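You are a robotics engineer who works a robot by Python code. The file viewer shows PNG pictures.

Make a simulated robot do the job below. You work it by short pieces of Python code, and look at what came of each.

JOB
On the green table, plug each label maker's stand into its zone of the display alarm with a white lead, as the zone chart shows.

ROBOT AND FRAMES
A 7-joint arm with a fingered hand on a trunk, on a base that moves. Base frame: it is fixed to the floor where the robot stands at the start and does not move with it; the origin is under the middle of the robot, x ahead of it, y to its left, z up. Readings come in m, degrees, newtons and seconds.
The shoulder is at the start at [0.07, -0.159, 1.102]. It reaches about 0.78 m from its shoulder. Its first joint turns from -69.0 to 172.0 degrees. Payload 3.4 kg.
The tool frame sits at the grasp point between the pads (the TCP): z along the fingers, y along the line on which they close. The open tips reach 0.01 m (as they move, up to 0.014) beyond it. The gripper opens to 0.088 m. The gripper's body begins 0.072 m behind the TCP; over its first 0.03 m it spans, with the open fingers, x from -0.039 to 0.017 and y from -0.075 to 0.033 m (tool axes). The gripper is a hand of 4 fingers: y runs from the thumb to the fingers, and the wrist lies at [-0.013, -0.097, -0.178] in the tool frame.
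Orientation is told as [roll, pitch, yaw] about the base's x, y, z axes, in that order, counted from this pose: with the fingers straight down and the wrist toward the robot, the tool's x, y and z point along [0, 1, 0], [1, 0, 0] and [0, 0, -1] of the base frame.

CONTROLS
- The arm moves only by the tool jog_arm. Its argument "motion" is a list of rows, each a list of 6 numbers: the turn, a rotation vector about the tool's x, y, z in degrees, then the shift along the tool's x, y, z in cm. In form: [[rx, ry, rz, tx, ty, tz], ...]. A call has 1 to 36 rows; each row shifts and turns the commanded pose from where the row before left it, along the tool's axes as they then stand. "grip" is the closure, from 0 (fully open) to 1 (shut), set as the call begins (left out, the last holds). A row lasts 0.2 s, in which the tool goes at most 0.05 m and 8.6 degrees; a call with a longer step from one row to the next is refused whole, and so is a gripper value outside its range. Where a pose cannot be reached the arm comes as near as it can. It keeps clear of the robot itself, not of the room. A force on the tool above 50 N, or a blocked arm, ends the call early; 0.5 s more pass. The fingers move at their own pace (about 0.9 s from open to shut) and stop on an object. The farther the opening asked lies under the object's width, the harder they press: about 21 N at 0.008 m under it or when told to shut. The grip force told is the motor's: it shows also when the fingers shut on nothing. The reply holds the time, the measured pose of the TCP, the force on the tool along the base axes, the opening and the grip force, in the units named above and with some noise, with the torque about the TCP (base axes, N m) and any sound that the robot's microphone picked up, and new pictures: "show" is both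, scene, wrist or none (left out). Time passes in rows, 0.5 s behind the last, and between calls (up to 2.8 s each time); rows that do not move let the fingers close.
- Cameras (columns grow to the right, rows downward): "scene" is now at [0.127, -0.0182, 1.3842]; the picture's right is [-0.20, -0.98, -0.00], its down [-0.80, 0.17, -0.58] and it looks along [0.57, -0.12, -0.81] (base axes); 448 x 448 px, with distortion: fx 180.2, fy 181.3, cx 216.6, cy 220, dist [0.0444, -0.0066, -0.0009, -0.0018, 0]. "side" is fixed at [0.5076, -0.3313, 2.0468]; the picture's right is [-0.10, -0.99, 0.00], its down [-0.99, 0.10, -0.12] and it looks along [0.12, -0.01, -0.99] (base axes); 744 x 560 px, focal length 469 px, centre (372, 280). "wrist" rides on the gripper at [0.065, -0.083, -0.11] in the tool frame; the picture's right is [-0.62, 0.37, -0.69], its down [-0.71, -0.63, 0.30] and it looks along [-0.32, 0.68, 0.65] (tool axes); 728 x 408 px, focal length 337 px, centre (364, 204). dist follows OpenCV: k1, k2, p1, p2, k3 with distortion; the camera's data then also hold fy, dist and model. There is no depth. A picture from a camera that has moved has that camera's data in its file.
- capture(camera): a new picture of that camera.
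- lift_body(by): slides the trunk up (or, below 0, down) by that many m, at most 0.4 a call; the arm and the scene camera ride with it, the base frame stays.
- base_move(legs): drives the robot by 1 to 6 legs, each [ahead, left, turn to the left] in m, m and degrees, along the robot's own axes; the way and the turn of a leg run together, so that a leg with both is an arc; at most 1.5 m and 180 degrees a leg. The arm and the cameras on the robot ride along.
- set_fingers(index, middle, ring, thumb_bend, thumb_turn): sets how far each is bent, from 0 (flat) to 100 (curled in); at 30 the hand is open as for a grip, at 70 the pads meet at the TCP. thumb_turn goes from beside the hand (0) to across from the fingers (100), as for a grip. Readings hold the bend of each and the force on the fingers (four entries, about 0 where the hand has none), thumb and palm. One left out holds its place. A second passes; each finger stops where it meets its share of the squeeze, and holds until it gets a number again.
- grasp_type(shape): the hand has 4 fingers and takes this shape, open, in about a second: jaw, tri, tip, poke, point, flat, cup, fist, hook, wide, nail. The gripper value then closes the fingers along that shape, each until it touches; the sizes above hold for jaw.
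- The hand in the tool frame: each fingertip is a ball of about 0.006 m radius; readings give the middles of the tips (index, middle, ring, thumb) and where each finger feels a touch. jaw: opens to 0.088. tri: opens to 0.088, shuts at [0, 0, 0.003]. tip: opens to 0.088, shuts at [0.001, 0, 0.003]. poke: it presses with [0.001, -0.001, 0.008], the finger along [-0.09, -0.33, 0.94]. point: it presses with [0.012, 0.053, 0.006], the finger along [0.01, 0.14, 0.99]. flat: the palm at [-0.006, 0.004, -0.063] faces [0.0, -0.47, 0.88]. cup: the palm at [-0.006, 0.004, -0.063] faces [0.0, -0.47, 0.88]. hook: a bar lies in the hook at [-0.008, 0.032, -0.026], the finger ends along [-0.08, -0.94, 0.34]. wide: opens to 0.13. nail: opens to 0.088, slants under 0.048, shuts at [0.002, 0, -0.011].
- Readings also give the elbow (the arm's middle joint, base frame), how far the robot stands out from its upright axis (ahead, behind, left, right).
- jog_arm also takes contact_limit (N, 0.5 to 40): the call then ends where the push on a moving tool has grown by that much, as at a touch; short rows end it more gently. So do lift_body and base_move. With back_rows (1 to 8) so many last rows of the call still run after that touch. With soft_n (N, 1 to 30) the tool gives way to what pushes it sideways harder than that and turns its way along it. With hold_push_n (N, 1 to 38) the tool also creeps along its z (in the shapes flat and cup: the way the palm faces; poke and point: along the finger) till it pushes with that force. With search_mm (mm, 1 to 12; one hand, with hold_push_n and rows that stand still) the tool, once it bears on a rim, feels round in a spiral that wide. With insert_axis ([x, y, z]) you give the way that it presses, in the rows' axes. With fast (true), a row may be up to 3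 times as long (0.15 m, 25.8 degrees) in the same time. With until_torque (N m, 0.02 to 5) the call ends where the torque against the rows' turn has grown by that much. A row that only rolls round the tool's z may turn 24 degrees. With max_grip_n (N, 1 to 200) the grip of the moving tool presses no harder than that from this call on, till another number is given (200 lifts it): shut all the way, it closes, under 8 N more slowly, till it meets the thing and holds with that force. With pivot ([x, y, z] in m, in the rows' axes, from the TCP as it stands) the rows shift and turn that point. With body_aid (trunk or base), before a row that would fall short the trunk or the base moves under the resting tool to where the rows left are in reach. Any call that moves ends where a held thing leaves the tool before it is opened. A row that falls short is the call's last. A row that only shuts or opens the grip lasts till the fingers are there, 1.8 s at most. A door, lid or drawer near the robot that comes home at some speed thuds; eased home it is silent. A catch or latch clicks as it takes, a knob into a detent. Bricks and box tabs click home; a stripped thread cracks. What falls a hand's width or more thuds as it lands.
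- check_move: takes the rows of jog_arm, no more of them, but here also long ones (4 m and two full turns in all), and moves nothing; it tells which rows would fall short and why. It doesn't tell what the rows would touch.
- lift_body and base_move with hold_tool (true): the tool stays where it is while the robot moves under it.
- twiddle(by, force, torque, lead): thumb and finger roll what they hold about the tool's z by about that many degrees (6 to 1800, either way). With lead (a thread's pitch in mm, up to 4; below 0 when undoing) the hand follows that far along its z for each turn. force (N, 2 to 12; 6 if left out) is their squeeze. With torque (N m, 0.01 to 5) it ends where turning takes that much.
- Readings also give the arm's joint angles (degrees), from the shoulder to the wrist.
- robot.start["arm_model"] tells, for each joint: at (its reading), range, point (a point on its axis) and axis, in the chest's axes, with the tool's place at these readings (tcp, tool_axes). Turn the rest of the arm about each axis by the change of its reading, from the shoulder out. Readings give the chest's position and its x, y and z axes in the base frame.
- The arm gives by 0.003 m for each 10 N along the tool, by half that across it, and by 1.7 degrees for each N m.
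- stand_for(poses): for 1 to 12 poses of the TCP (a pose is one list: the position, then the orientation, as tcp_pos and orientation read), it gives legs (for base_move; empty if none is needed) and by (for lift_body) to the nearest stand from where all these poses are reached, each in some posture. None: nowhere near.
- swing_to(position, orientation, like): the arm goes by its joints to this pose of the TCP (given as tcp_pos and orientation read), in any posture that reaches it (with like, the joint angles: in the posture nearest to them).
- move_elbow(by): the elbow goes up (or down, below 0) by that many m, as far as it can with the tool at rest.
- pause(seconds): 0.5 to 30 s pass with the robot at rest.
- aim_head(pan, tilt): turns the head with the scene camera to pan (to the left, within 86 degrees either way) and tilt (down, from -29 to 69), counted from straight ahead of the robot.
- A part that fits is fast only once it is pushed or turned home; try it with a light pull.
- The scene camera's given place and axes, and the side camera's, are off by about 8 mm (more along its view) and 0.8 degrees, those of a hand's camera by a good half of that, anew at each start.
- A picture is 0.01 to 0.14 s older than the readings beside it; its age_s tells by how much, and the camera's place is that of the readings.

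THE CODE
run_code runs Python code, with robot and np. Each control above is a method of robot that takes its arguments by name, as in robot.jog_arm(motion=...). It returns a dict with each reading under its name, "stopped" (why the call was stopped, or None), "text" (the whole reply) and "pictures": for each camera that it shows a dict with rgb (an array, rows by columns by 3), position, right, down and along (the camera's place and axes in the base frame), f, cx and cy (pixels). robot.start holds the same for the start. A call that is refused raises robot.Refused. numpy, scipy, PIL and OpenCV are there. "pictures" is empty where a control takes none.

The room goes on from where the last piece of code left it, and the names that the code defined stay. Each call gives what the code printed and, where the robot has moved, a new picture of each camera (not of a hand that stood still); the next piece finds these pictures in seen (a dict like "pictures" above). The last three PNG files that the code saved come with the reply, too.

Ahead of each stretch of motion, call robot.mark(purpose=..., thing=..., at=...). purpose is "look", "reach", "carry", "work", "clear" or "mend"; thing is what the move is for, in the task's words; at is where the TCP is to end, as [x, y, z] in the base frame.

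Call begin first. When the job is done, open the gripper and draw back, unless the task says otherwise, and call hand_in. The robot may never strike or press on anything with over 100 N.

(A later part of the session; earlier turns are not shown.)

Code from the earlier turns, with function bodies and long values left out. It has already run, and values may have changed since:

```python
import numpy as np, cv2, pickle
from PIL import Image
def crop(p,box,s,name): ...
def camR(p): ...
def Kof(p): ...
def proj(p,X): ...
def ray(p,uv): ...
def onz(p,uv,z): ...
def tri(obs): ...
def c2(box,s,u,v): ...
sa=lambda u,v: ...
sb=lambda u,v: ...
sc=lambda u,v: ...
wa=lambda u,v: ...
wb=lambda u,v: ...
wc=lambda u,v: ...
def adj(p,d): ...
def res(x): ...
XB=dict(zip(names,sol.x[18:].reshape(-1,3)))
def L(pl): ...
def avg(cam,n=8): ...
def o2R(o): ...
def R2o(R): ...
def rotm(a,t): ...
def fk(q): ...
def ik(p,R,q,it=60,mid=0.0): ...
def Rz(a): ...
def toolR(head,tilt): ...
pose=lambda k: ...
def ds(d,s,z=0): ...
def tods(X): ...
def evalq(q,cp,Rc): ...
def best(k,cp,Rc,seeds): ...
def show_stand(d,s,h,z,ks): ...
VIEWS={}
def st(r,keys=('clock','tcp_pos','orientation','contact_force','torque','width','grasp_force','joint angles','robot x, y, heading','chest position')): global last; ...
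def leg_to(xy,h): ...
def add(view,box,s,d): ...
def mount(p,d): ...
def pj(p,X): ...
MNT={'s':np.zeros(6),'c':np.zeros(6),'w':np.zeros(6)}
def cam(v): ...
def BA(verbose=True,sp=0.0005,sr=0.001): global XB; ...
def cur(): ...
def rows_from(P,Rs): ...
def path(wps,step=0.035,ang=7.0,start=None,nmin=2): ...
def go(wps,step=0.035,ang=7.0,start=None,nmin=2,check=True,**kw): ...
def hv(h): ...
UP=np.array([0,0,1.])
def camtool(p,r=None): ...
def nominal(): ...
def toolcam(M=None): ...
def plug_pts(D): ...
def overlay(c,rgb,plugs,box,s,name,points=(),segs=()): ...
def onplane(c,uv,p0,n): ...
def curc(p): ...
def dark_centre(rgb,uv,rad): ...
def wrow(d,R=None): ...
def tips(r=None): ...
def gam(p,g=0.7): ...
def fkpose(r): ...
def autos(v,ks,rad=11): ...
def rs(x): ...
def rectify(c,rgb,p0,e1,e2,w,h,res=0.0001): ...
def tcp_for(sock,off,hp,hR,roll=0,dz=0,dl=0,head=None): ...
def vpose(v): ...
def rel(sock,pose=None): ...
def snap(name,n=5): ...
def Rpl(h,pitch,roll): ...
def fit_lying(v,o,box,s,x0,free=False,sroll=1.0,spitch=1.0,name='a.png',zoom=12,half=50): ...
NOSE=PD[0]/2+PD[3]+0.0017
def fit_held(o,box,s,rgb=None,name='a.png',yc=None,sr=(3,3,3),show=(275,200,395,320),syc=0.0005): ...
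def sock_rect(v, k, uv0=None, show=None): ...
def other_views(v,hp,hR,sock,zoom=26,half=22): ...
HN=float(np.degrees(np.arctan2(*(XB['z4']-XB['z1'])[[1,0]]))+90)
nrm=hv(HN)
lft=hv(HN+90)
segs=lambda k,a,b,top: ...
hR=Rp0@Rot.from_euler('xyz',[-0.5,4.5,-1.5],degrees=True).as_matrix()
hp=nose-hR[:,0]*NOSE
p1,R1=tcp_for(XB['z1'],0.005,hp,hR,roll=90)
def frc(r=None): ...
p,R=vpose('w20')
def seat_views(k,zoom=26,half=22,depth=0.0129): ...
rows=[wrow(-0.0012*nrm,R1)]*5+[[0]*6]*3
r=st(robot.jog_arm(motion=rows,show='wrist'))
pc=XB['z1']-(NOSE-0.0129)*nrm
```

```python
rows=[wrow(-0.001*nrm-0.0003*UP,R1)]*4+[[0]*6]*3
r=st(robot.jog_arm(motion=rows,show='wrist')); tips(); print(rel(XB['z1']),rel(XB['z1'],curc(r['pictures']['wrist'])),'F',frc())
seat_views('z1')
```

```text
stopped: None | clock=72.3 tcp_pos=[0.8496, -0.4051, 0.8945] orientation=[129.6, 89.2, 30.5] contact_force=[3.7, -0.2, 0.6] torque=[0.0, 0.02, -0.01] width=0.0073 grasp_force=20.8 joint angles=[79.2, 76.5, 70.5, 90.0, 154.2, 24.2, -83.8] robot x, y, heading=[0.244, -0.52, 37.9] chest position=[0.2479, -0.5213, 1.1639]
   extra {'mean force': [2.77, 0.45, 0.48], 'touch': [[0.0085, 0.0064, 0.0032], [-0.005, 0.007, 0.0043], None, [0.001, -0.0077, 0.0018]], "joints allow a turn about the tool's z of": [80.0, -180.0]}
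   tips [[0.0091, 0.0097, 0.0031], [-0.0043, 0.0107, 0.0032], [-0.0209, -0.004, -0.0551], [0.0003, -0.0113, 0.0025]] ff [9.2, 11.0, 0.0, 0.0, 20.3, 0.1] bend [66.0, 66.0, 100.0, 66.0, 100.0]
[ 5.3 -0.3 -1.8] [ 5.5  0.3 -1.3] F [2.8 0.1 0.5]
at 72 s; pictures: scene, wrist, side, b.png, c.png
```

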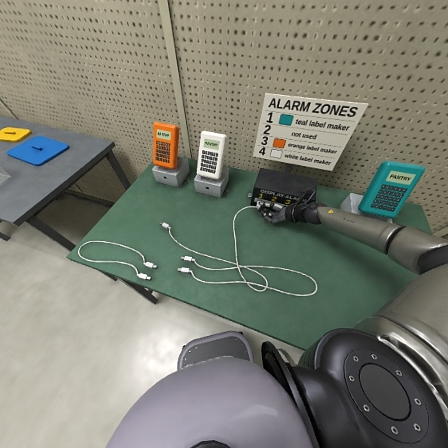

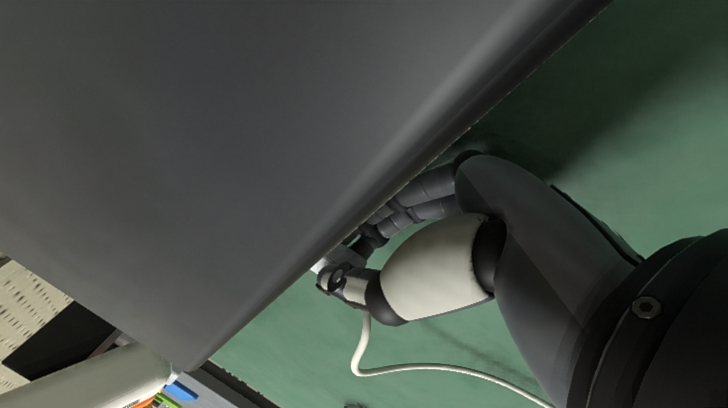

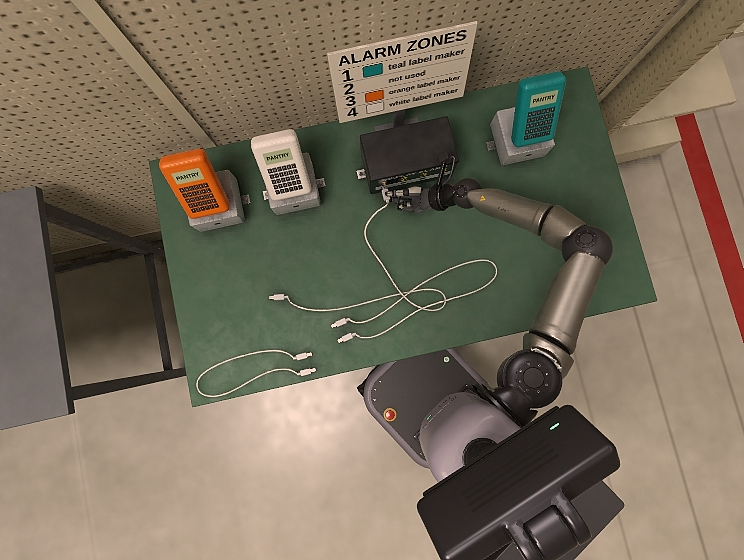

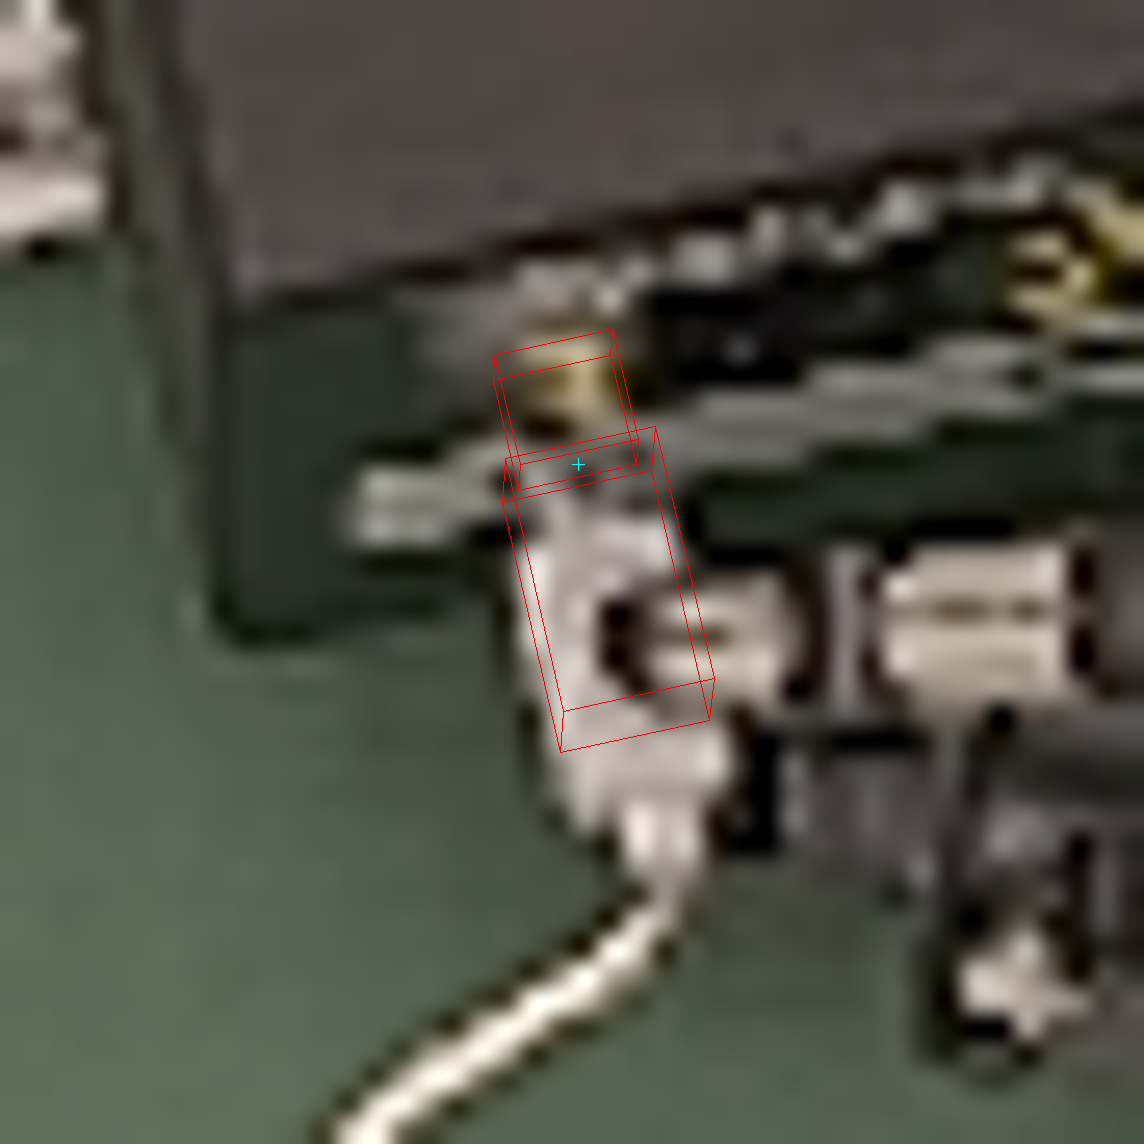

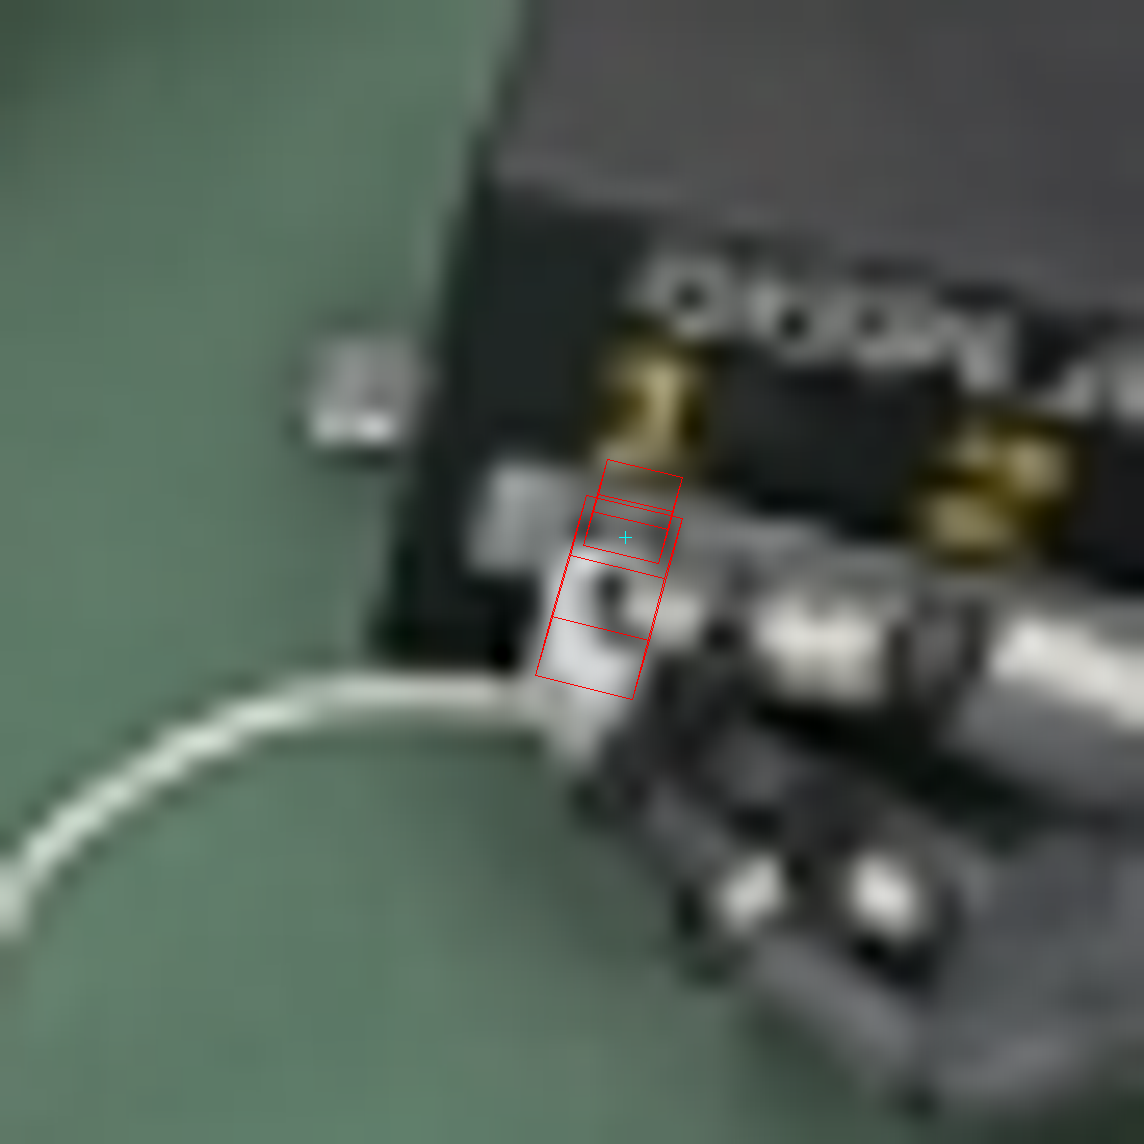

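```python
strip=[]
def side_crop(k,half=14,zoom=20):
    q,_=avg('side',10); c=mount(q,MNT['s']); pc=XB[k]-(NOSE-0.0129)*nrm; u=pj(c,pc)[0].astype(int)
    overlay(c,gam(q,0.8),[(pc,Rpl(HN,0,90))],(u[0]-half,u[1]-half,u[0]+half,u[1]+half),zoom,'/tmp/t.png'); return np.array(Image.open('/tmp/t.png'))
for n,dz in ((9,0.0001),(4,0.0002),(4,0.0002)):
    r=st(robot.jog_arm(motion=[wrow(0.0014*nrm+dz*UP,R1)]*n+[[0]*6]*2,show='wrist'),keys=('clock','torque')); tips(); print(rel(XB['z1']),rel(XB['z1'],curc(r['pictures']['wrist'])),'F',frc())
    strip.append(side_crop('z1'))
    if frc()[0]<-22 or r['stopped']: break
Image.fromarray(np.hstack(strip)).save('a.png')
```

```text
stopped: None | clock=74.6 torque=[-0.01, 0.07, 0.07]
   extra {'mean force': [-10.13, -2.42, -2.04], 'touch': [[0.008, 0.0068, 0.0033], [-0.0055, 0.0064, 0.0026], None, [0.0, -0.0067, 0.002]], "joints allow a turn about the tool's z of": [70.0, -170.0]}
   tips [[0.0078, 0.0101, 0.0029], [-0.0043, 0.0107, 0.0032], [-0.0209, -0.004, -0.0551], [-0.0013, -0.0105, 0.0017]] ff [9.4, 13.1, 0.1, 0.1, 21.1, 0.0] bend [67.0, 67.0, 100.0, 66.0, 100.0]
[10.3 -0.6 -3.1] [10.4 -1.7 -2.7] F [-10.3  -1.2  -2. ]
stopped: None | clock=76.2 torque=[-0.01, 0.1, 0.08]
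   extra {'mean force': [-15.23, -4.4, -2.98], 'touch': [[0.0088, 0.0069, 0.0038], [-0.0109, 0.0079, 0.0037], None, [-0.005, -0.0057, 0.0012]], "joints allow a turn about the tool's z of": [70.0, -170.0]}
   tips [[0.0078, 0.0101, 0.0029], [-0.0101, 0.0115, 0.0034], [-0.0209, -0.004, -0.0551], [-0.0053, -0.0103, 0.0022]] ff [11.7, 12.2, 0.0, 0.0, 21.7, 0.0] bend [67.0, 66.0, 100.0, 66.0, 100.0]
[15.4 -0.8 -1.4] [16.1 -1.6 -1.3] F [-15.7  -2.5  -3. ]
stopped: None | clock=77.5 torque=[-0.07, 0.15, 0.0]
   extra {'mean force': [-16.69, -5.1, -3.72], 'touch': [[0.0058, 0.0082, 0.003], [-0.0068, 0.0078, 0.0029], None, [-0.0073, -0.0057, 0.0012]], "joints allow a turn about the tool's z of": [60.0, -170.0]}
   tips [[0.0046, 0.0112, 0.0029], [-0.0075, 0.0107, 0.0034], [-0.0209, -0.004, -0.0551], [-0.007, -0.009, 0.0013]] ff [11.5, 10.9, 0.0, 0.0, 19.1, 0.0] bend [66.0, 65.0, 100.0, 66.0, 100.0]
[17.4 -0.6 -2. ] [18.3 -3.1 -1.3] F [-17.2  -3.   -3.7]
at 77 s; pictures: scene, wrist, side, t.png, a.png
```

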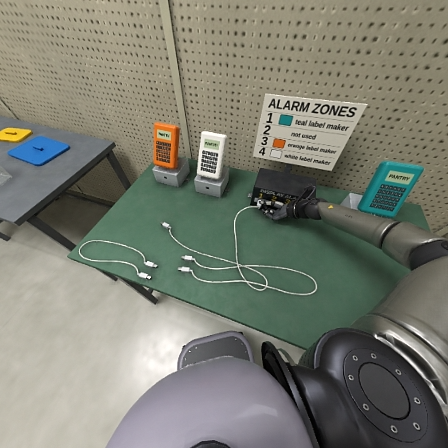

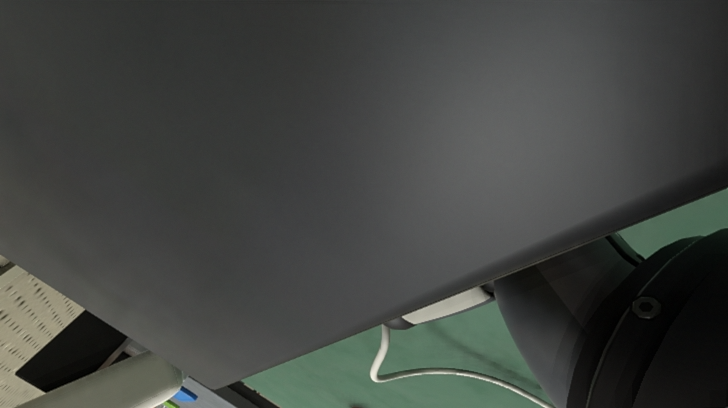

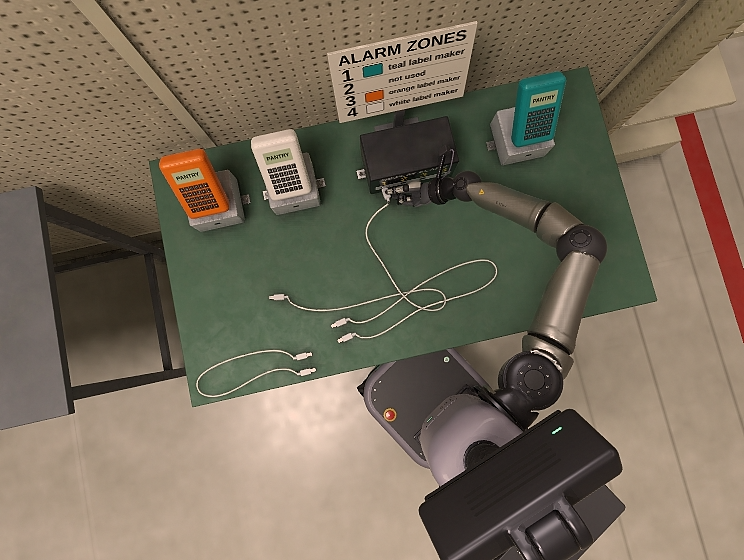

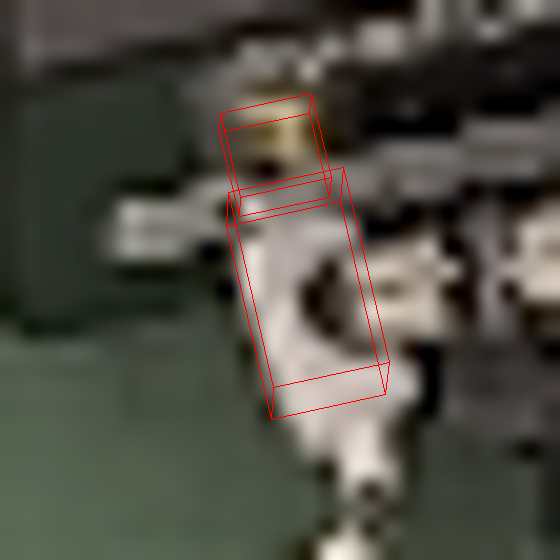

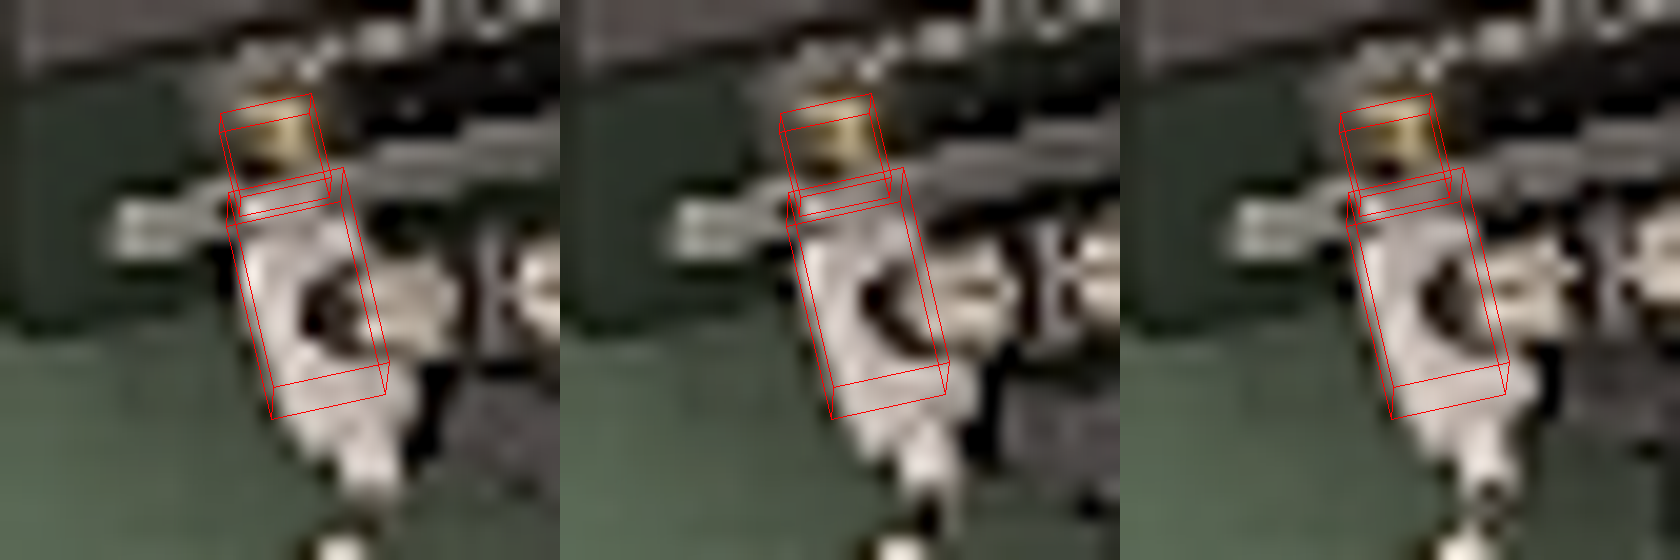

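```python
import os
def side_crop(k,half=14,zoom=20,depth=0.0129):
    q,_=avg('side',10); c=mount(q,MNT['s']); pc=XB[k]-(NOSE-depth)*nrm; u=pj(c,pc)[0].astype(int)
    overlay(c,gam(q,0.8),[(pc,Rpl(HN,0,90))],(u[0]-half,u[1]-half,u[0]+half,u[1]+half),zoom,'/tmp/t.bmp'); return np.array(Image.open('/tmp/t.bmp'))
def rep(r,k): tips(); print(rel(XB[k]),rel(XB[k],curc(r['pictures']['wrist'])),'F',frc())
r=st(robot.jog_arm(motion=[wrow(-0.0021*nrm+0.0005*lft-0.0003*UP,R1)]*5+[[0]*6]*3,show='wrist'),keys=('clock','torque')); rep(r,'z1')
seat_views('z1')
```

```text
stopped: None | clock=79.1 torque=[-0.06, 0.09, -0.05]
   extra {'mean force': [-2.19, -5.4, -1.05], 'touch': [[0.0056, 0.0066, 0.0029], [-0.006, 0.0078, 0.0023], None, [-0.0064, -0.0055, 0.0022]], "joints allow a turn about the tool's z of": [70.0, -170.0]}
   tips [[0.0056, 0.0108, 0.0038], [-0.0058, 0.0109, 0.0028], [-0.0209, -0.004, -0.0551], [-0.006, -0.0104, 0.0021]] ff [9.9, 10.5, 0.1, 0.0, 19.3, 0.0] bend [66.0, 65.0, 100.0, 66.0, 100.0]
[16.9 -0.5 -1.8] [16.2  0.1 -1.4] F [-2.8 -5.1 -1. ]
at 79 s; pictures: scene, wrist, side, b.png, c.png
```

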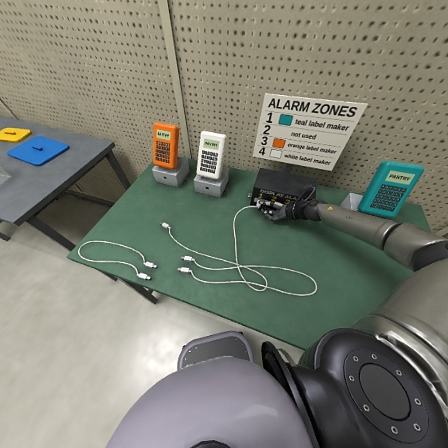

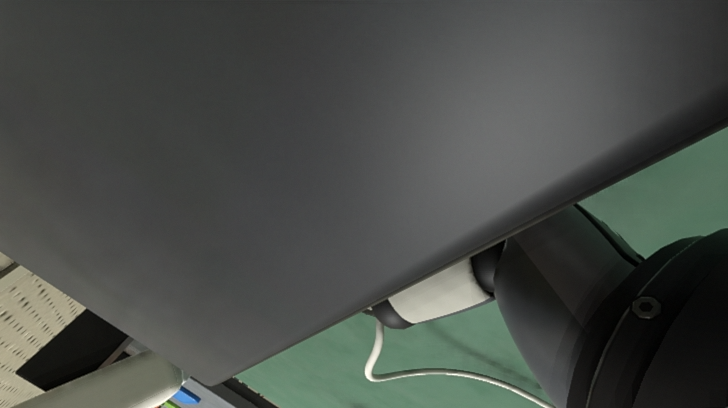

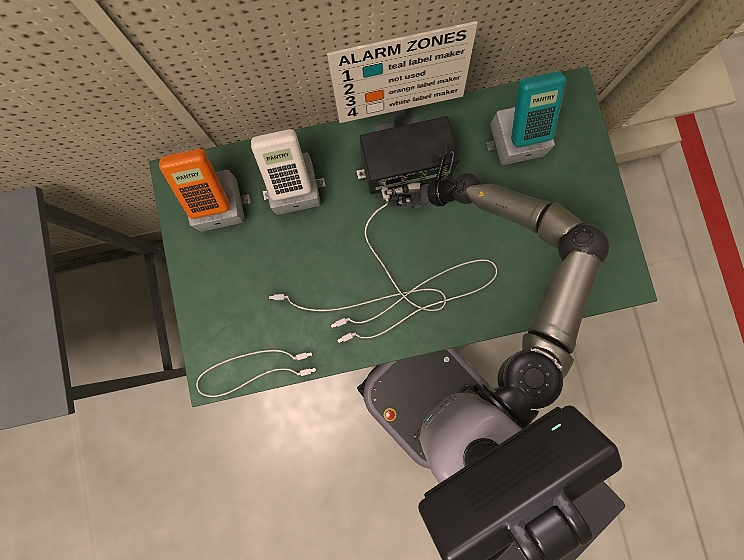

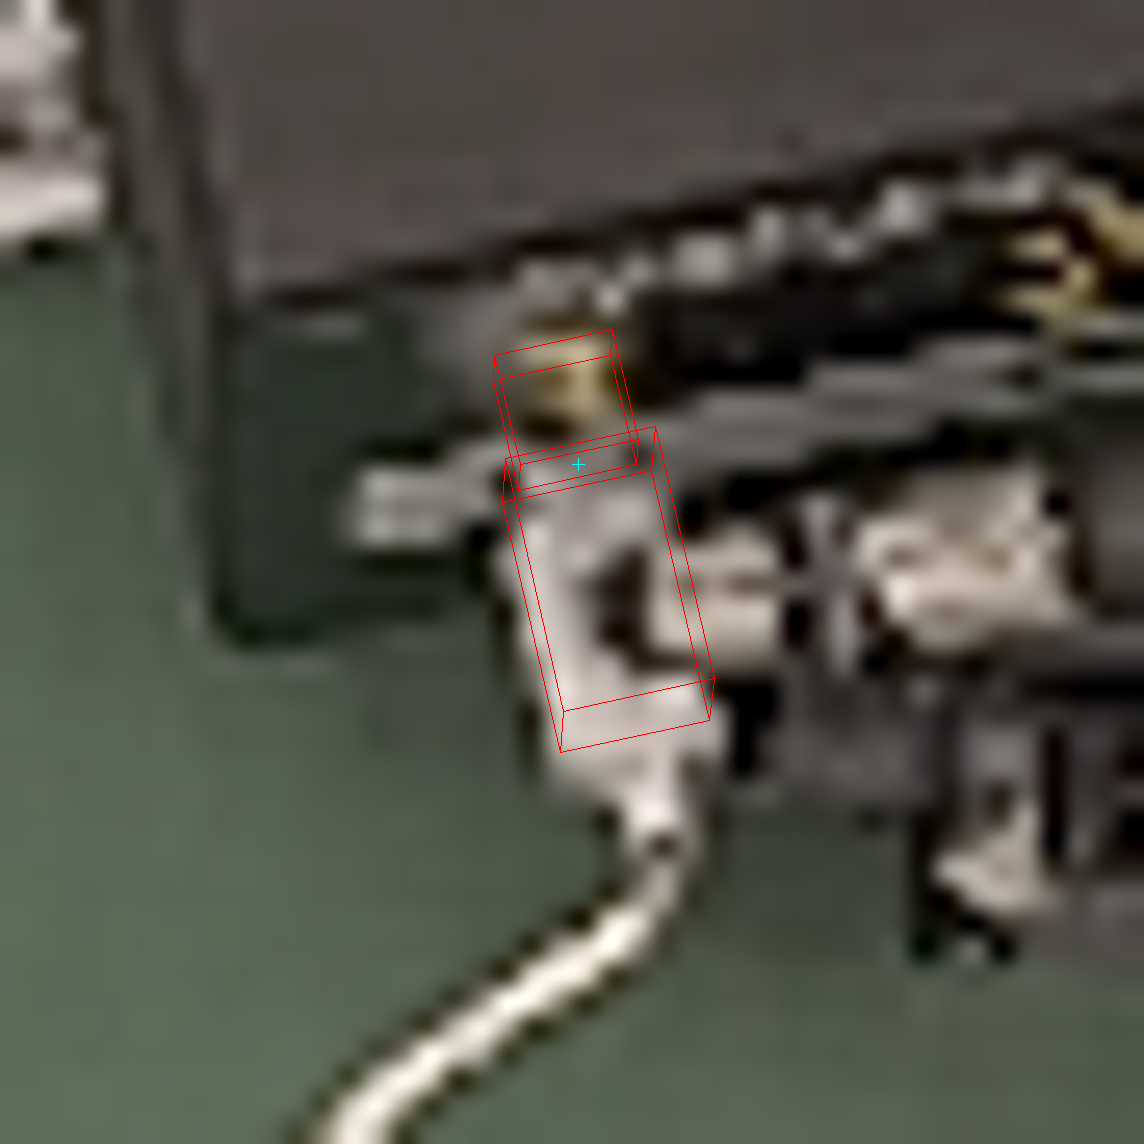

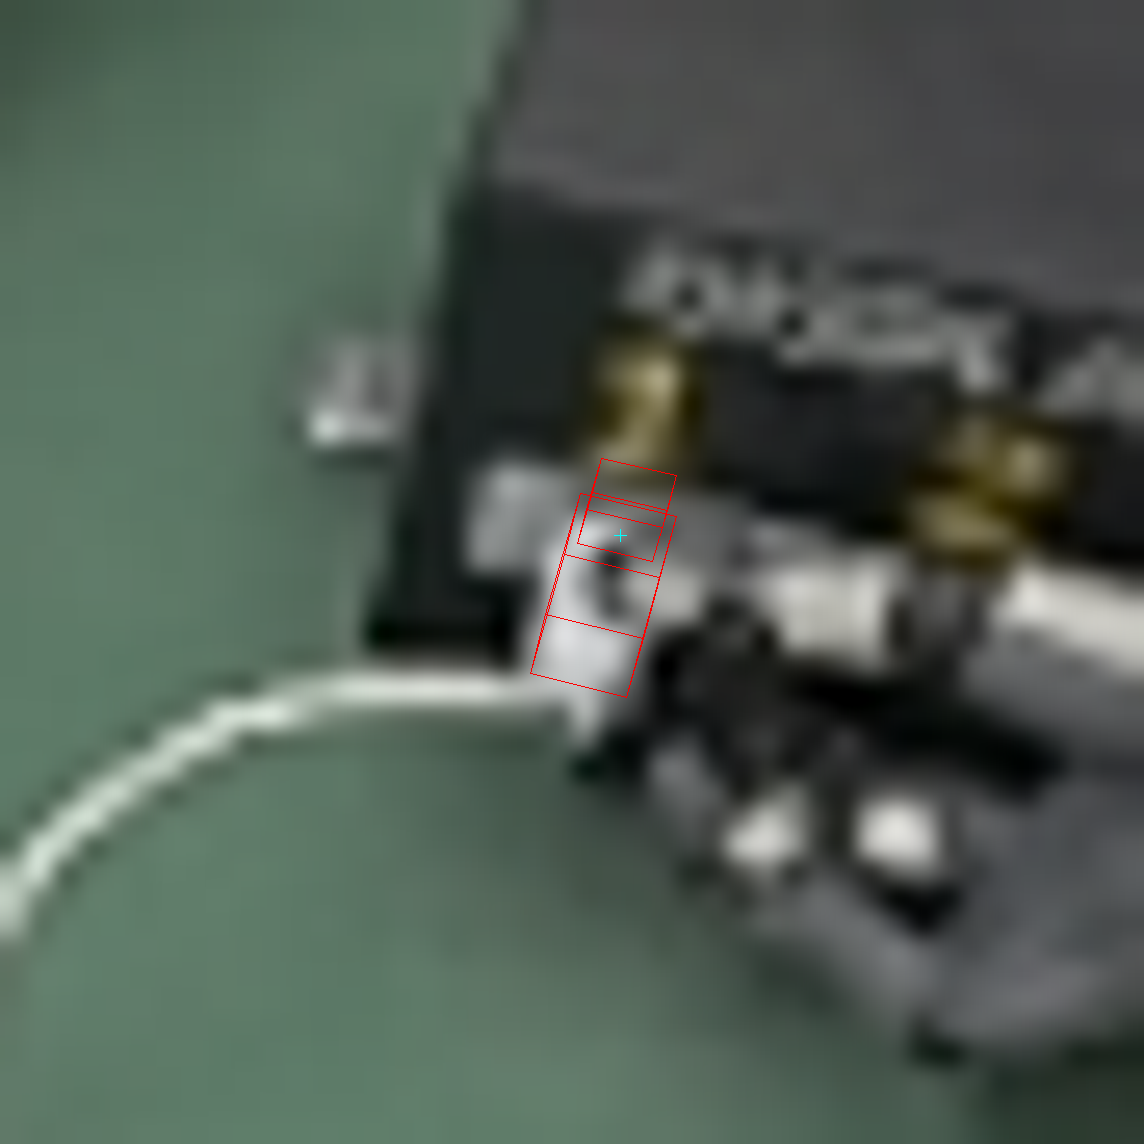

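```python
Rp30=toolR(0,30).T
pc=XB['z1']-(0.0128+0.004)*nrm
Rn=Rpl(HN,0,90)@Rp30.T
pn=pc-0.002*nrm-Rn@np.array([0,0,0.0025])
robot.mark(purpose='work',thing='white lead plug in zone 1, centred grip to press it home',at=pn.tolist())
pa,Ra=curc(r['pictures']['wrist']); st0=((pa+cur()[0])/2+0.002*lft+0.002*nrm+0.0005*UP,Ra)   # commanded pose leads the loaded one
rows=[wrow(-0.001*lft,Ra)]+path([(pn,Rn)],step=0.003,ang=4,start=(st0[0]-0.001*lft,Ra))
r=st(robot.jog_arm(motion=rows,grip=0.73,show='wrist')); tips(); print(frc(),(curc(r['pictures']['wrist'])[0]-pn)*1000,(cur()[0]-pn)*1000)
snap('w22')
overlay(cam('w22'),gam(VIEWS['w22'],0.6),[(XB['z1']-0.0128*nrm,Rpl(HN,0,90))],(250,170,410,330),8,'a.png',points=[XB['z1']],segs=segs('z1',0.0325,-0.15,0.063))
crop(gam(VIEWS['w22'],0.6),(250,170,410,330),8,'b.png')
Image.fromarray(side_crop('z1',22,26)).save('c.png')
```

```text
stopped: None | clock=81.0 tcp_pos=[0.853, -0.4005, 0.8968] orientation=[136.8, 89.7, 24.1] contact_force=[0.7, 0.4, 3.4] torque=[-0.09, 0.01, 0.03] width=0.0253 grasp_force=0.0 joint angles=[97.6, 75.7, 48.9, 99.5, 136.2, 5.2, -53.5] robot x, y, heading=[0.244, -0.52, 37.9] chest position=[0.2461, -0.5218, 1.1637]
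   extra {'touch': [None, [-0.0066, 0.0469, -0.0271], None, None], "joints allow a turn about the tool's z of": [110.0, 0.0]}
   tips [[0.0076, 0.0169, 0.0031], [-0.0074, 0.0176, 0.0027], [-0.0207, -0.0057, -0.0461], [-0.0006, -0.0186, 0.0023]] ff [0.1, 3.4, 0.0, 0.0, 0.0, 0.0] bend [59.0, 59.0, 95.0, 57.0, 100.0]
[0.7 0.3 3.4] [ 0.1342 -0.7877  1.2139] [-0.9109 -0.5569  1.1599]
at 81 s; pictures: scene, wrist, side, a.png, b.png, c.png
```

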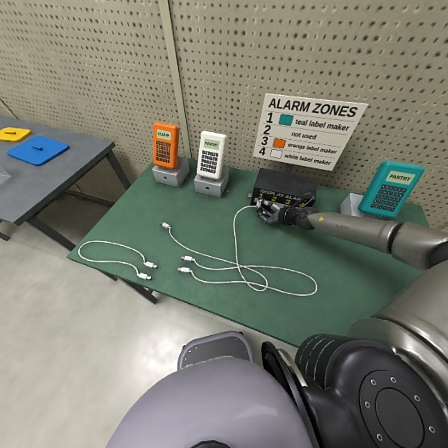

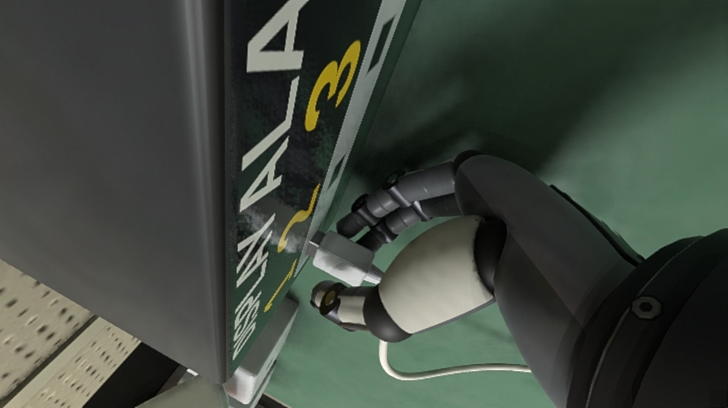

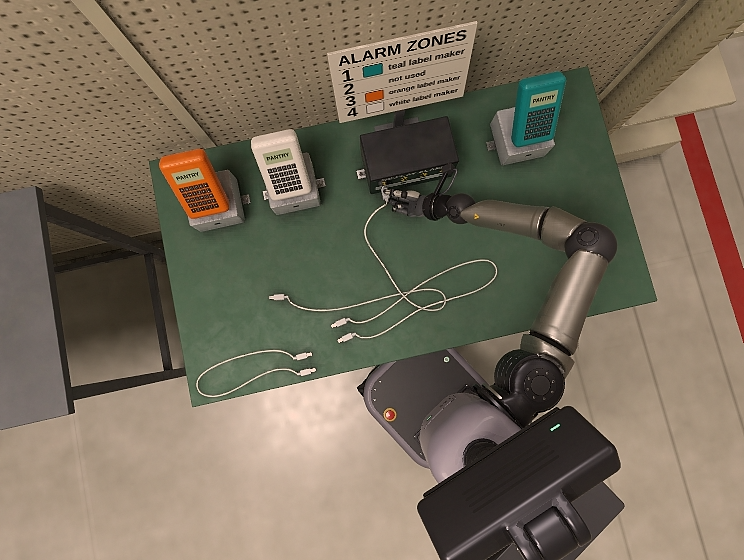

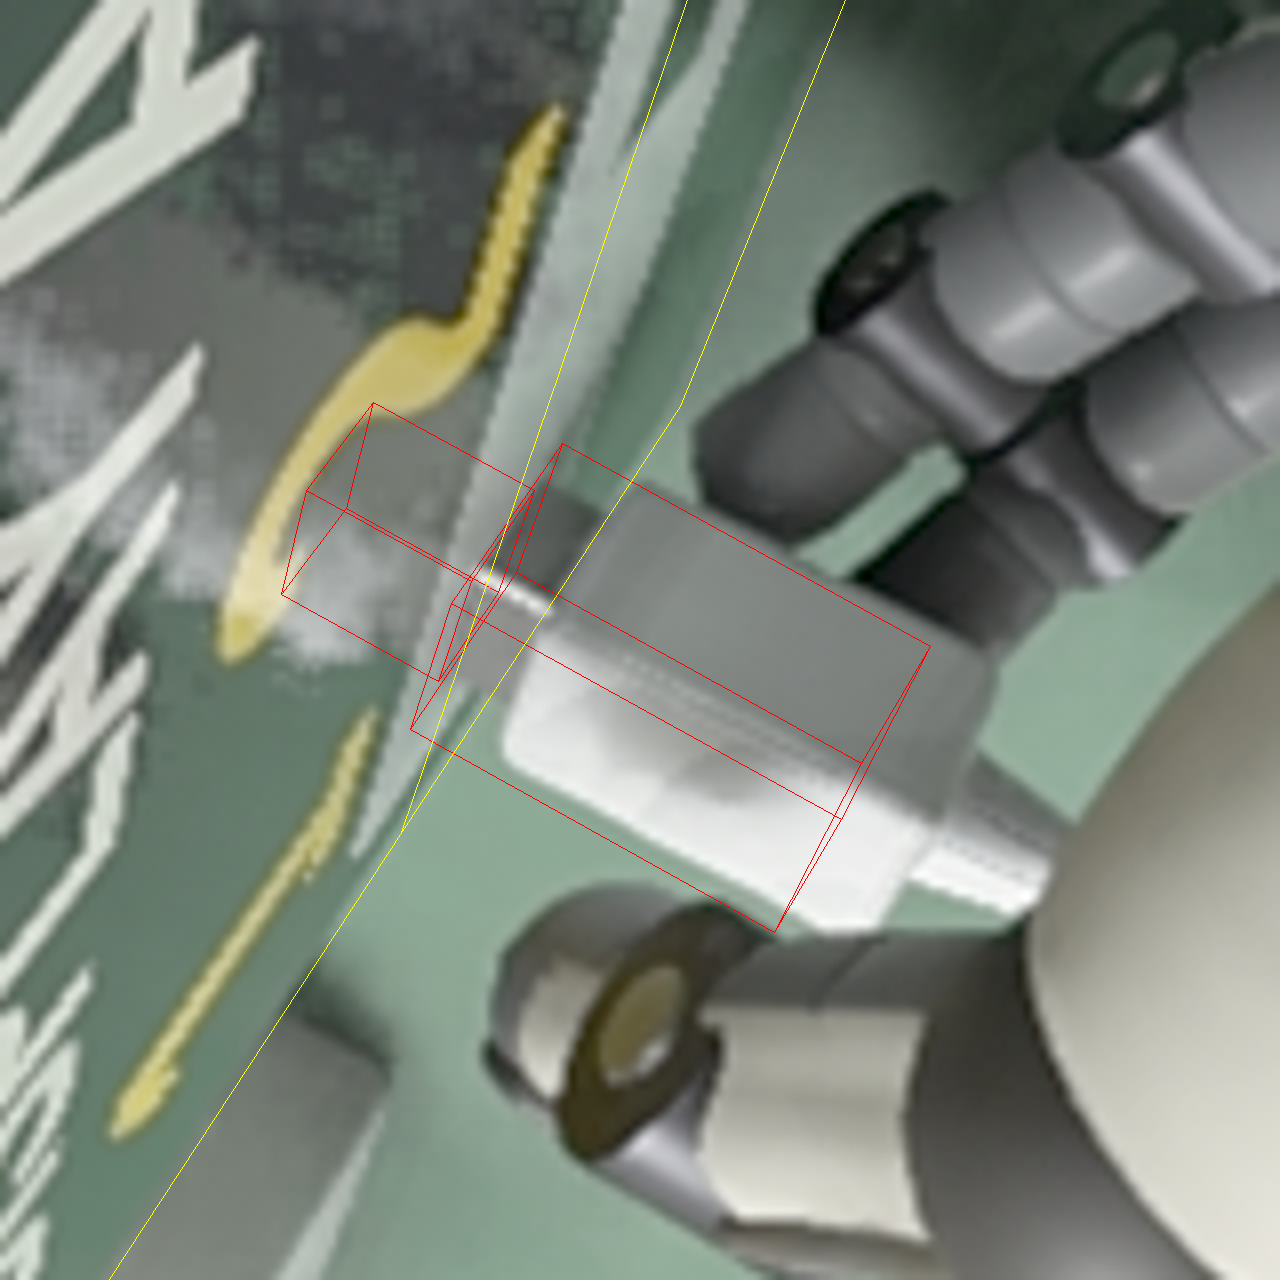

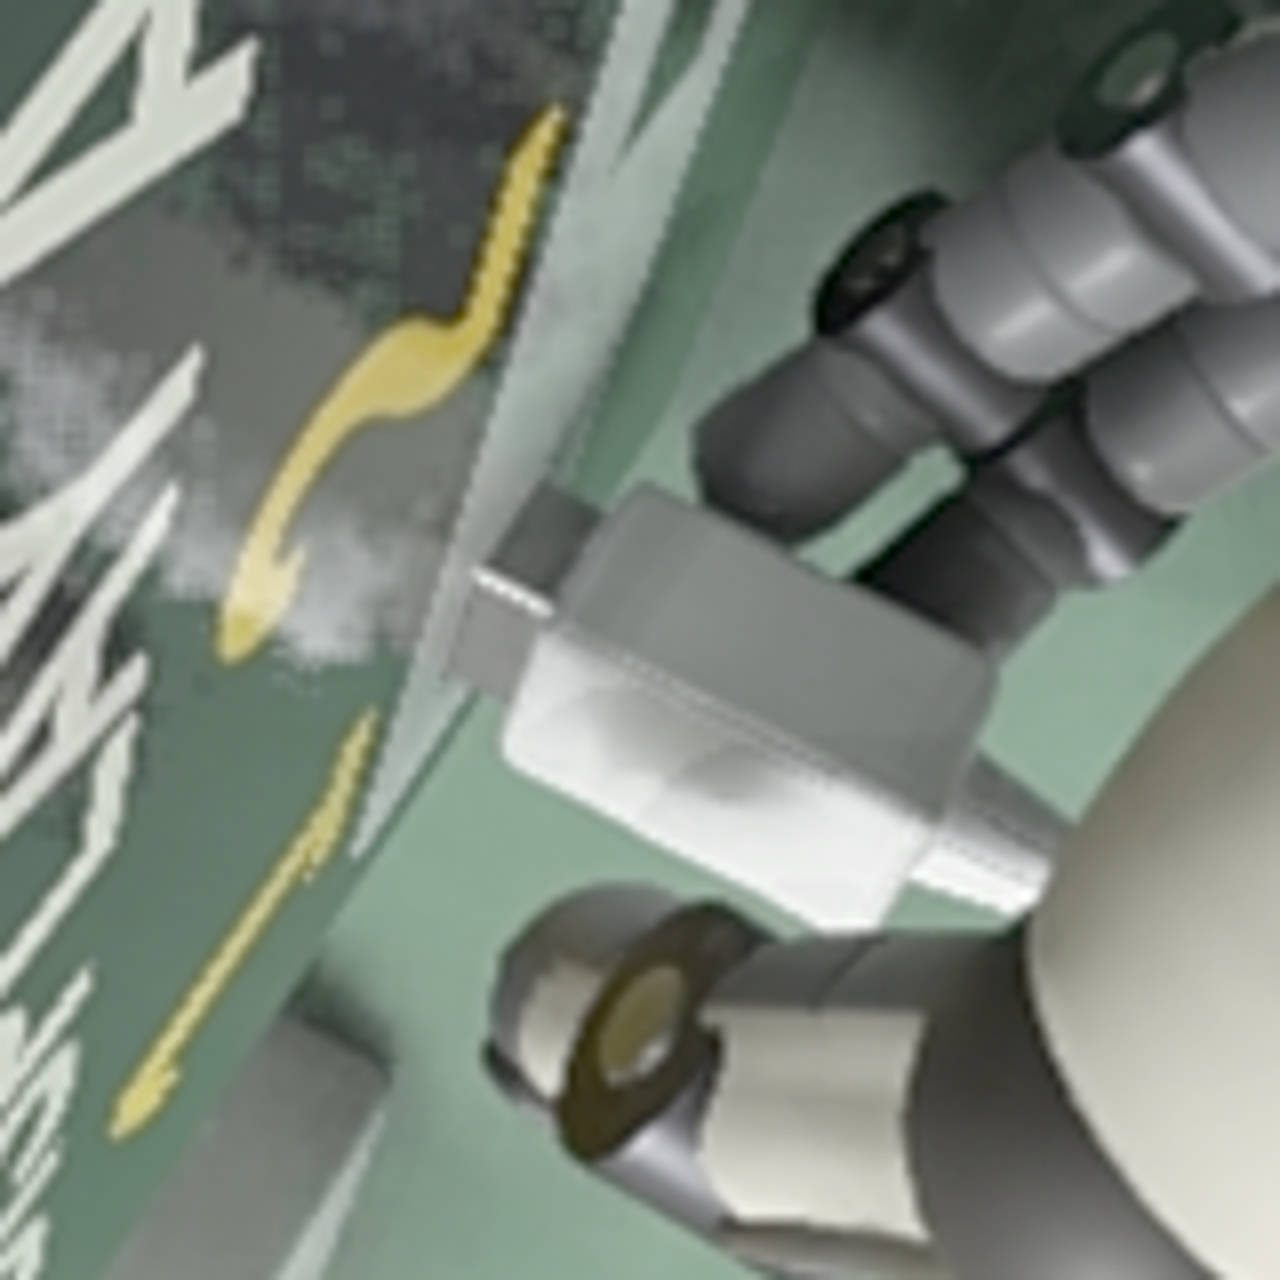

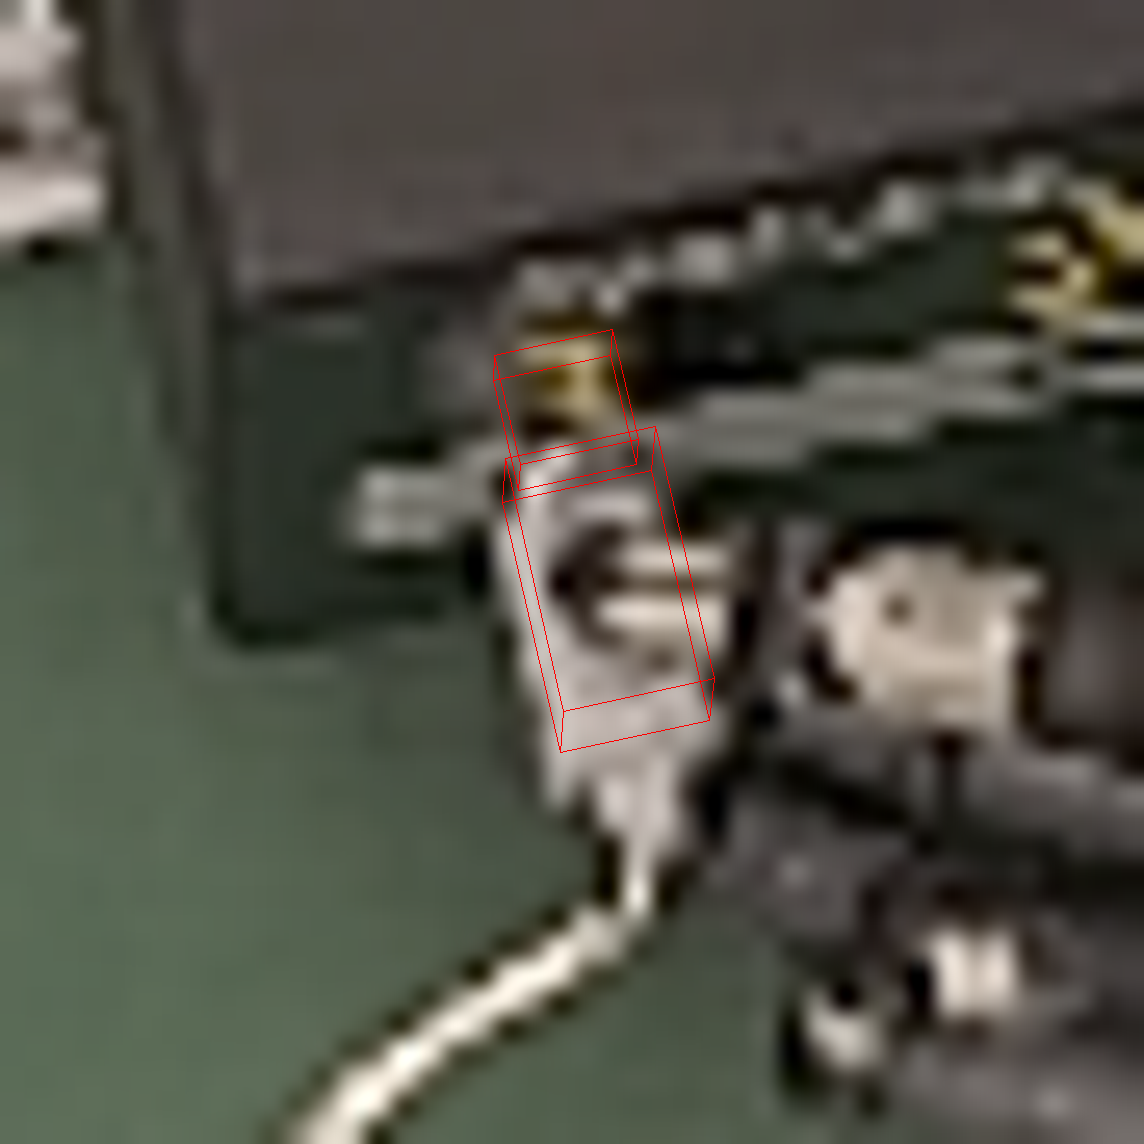

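```python
def gapview(v,k='z1',name='a.png'):
    snap(v); crop(gam(VIEWS[v],0.6),(270,190,400,320),9,name)
r=st(robot.jog_arm(motion=[wrow(-0.0015*nrm,Rn),[0]*6,[0]*6,[0]*6],grip=1.0,show='wrist'),keys=('clock','torque','tcp_pos')); tips(); print(frc())
gapview('w23',name='a.png')
r=st(robot.jog_arm(motion=[wrow(0.0012*nrm,Rn)]*8+[[0]*6]*2,show='wrist'),keys=('clock','torque','tcp_pos')); tips(); print(frc())
gapview('w24',name='b.png')
Image.fromarray(side_crop('z1',22,20)).save('c.png')
```

```text
stopped: None | clock=82.4 torque=[0.0, 0.06, 0.01] tcp_pos=[0.8512, -0.3988, 0.8964]
   extra {'mean force': [-0.38, -0.32, -0.03], 'touch': [[0.0082, 0.0074, 0.0042], [-0.0073, 0.0072, 0.0029], None, [-0.0006, -0.0069, 0.0019]], "joints allow a turn about the tool's z of": [0.0, 0.0]}
   tips [[0.0079, 0.0097, 0.004], [-0.0076, 0.01, 0.003], [-0.0209, -0.0055, -0.0487], [-0.0001, -0.0104, 0.0021]] ff [11.7, 9.8, 0.0, 0.0, 20.2, 0.0] bend [65.0, 66.0, 97.0, 66.0, 100.0]
[-0.4 -0.3 -0. ]
stopped: None | clock=84.6 torque=[0.01, 0.15, 0.07] tcp_pos=[0.8538, -0.3991, 0.8952]
   extra {'mean force': [-11.85, -1.26, 0.56], 'touch': [[0.0103, 0.0059, 0.003], [-0.0073, 0.0067, 0.0031], None, [-0.0012, -0.0073, 0.0018]], "joints allow a turn about the tool's z of": [110.0, 0.0]}
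   tips [[0.0106, 0.0087, 0.0028], [-0.0076, 0.01, 0.003], [-0.0209, -0.0039, -0.0552], [-0.001, -0.0106, 0.0021]] ff [14.9, 11.3, 0.0, 0.0, 22.0, 0.0] bend [66.0, 67.0, 100.0, 66.0, 100.0]
[-11.9   0.2   0.6]
at 85 s; pictures: scene, wrist, side, a.png, b.png, c.png
```

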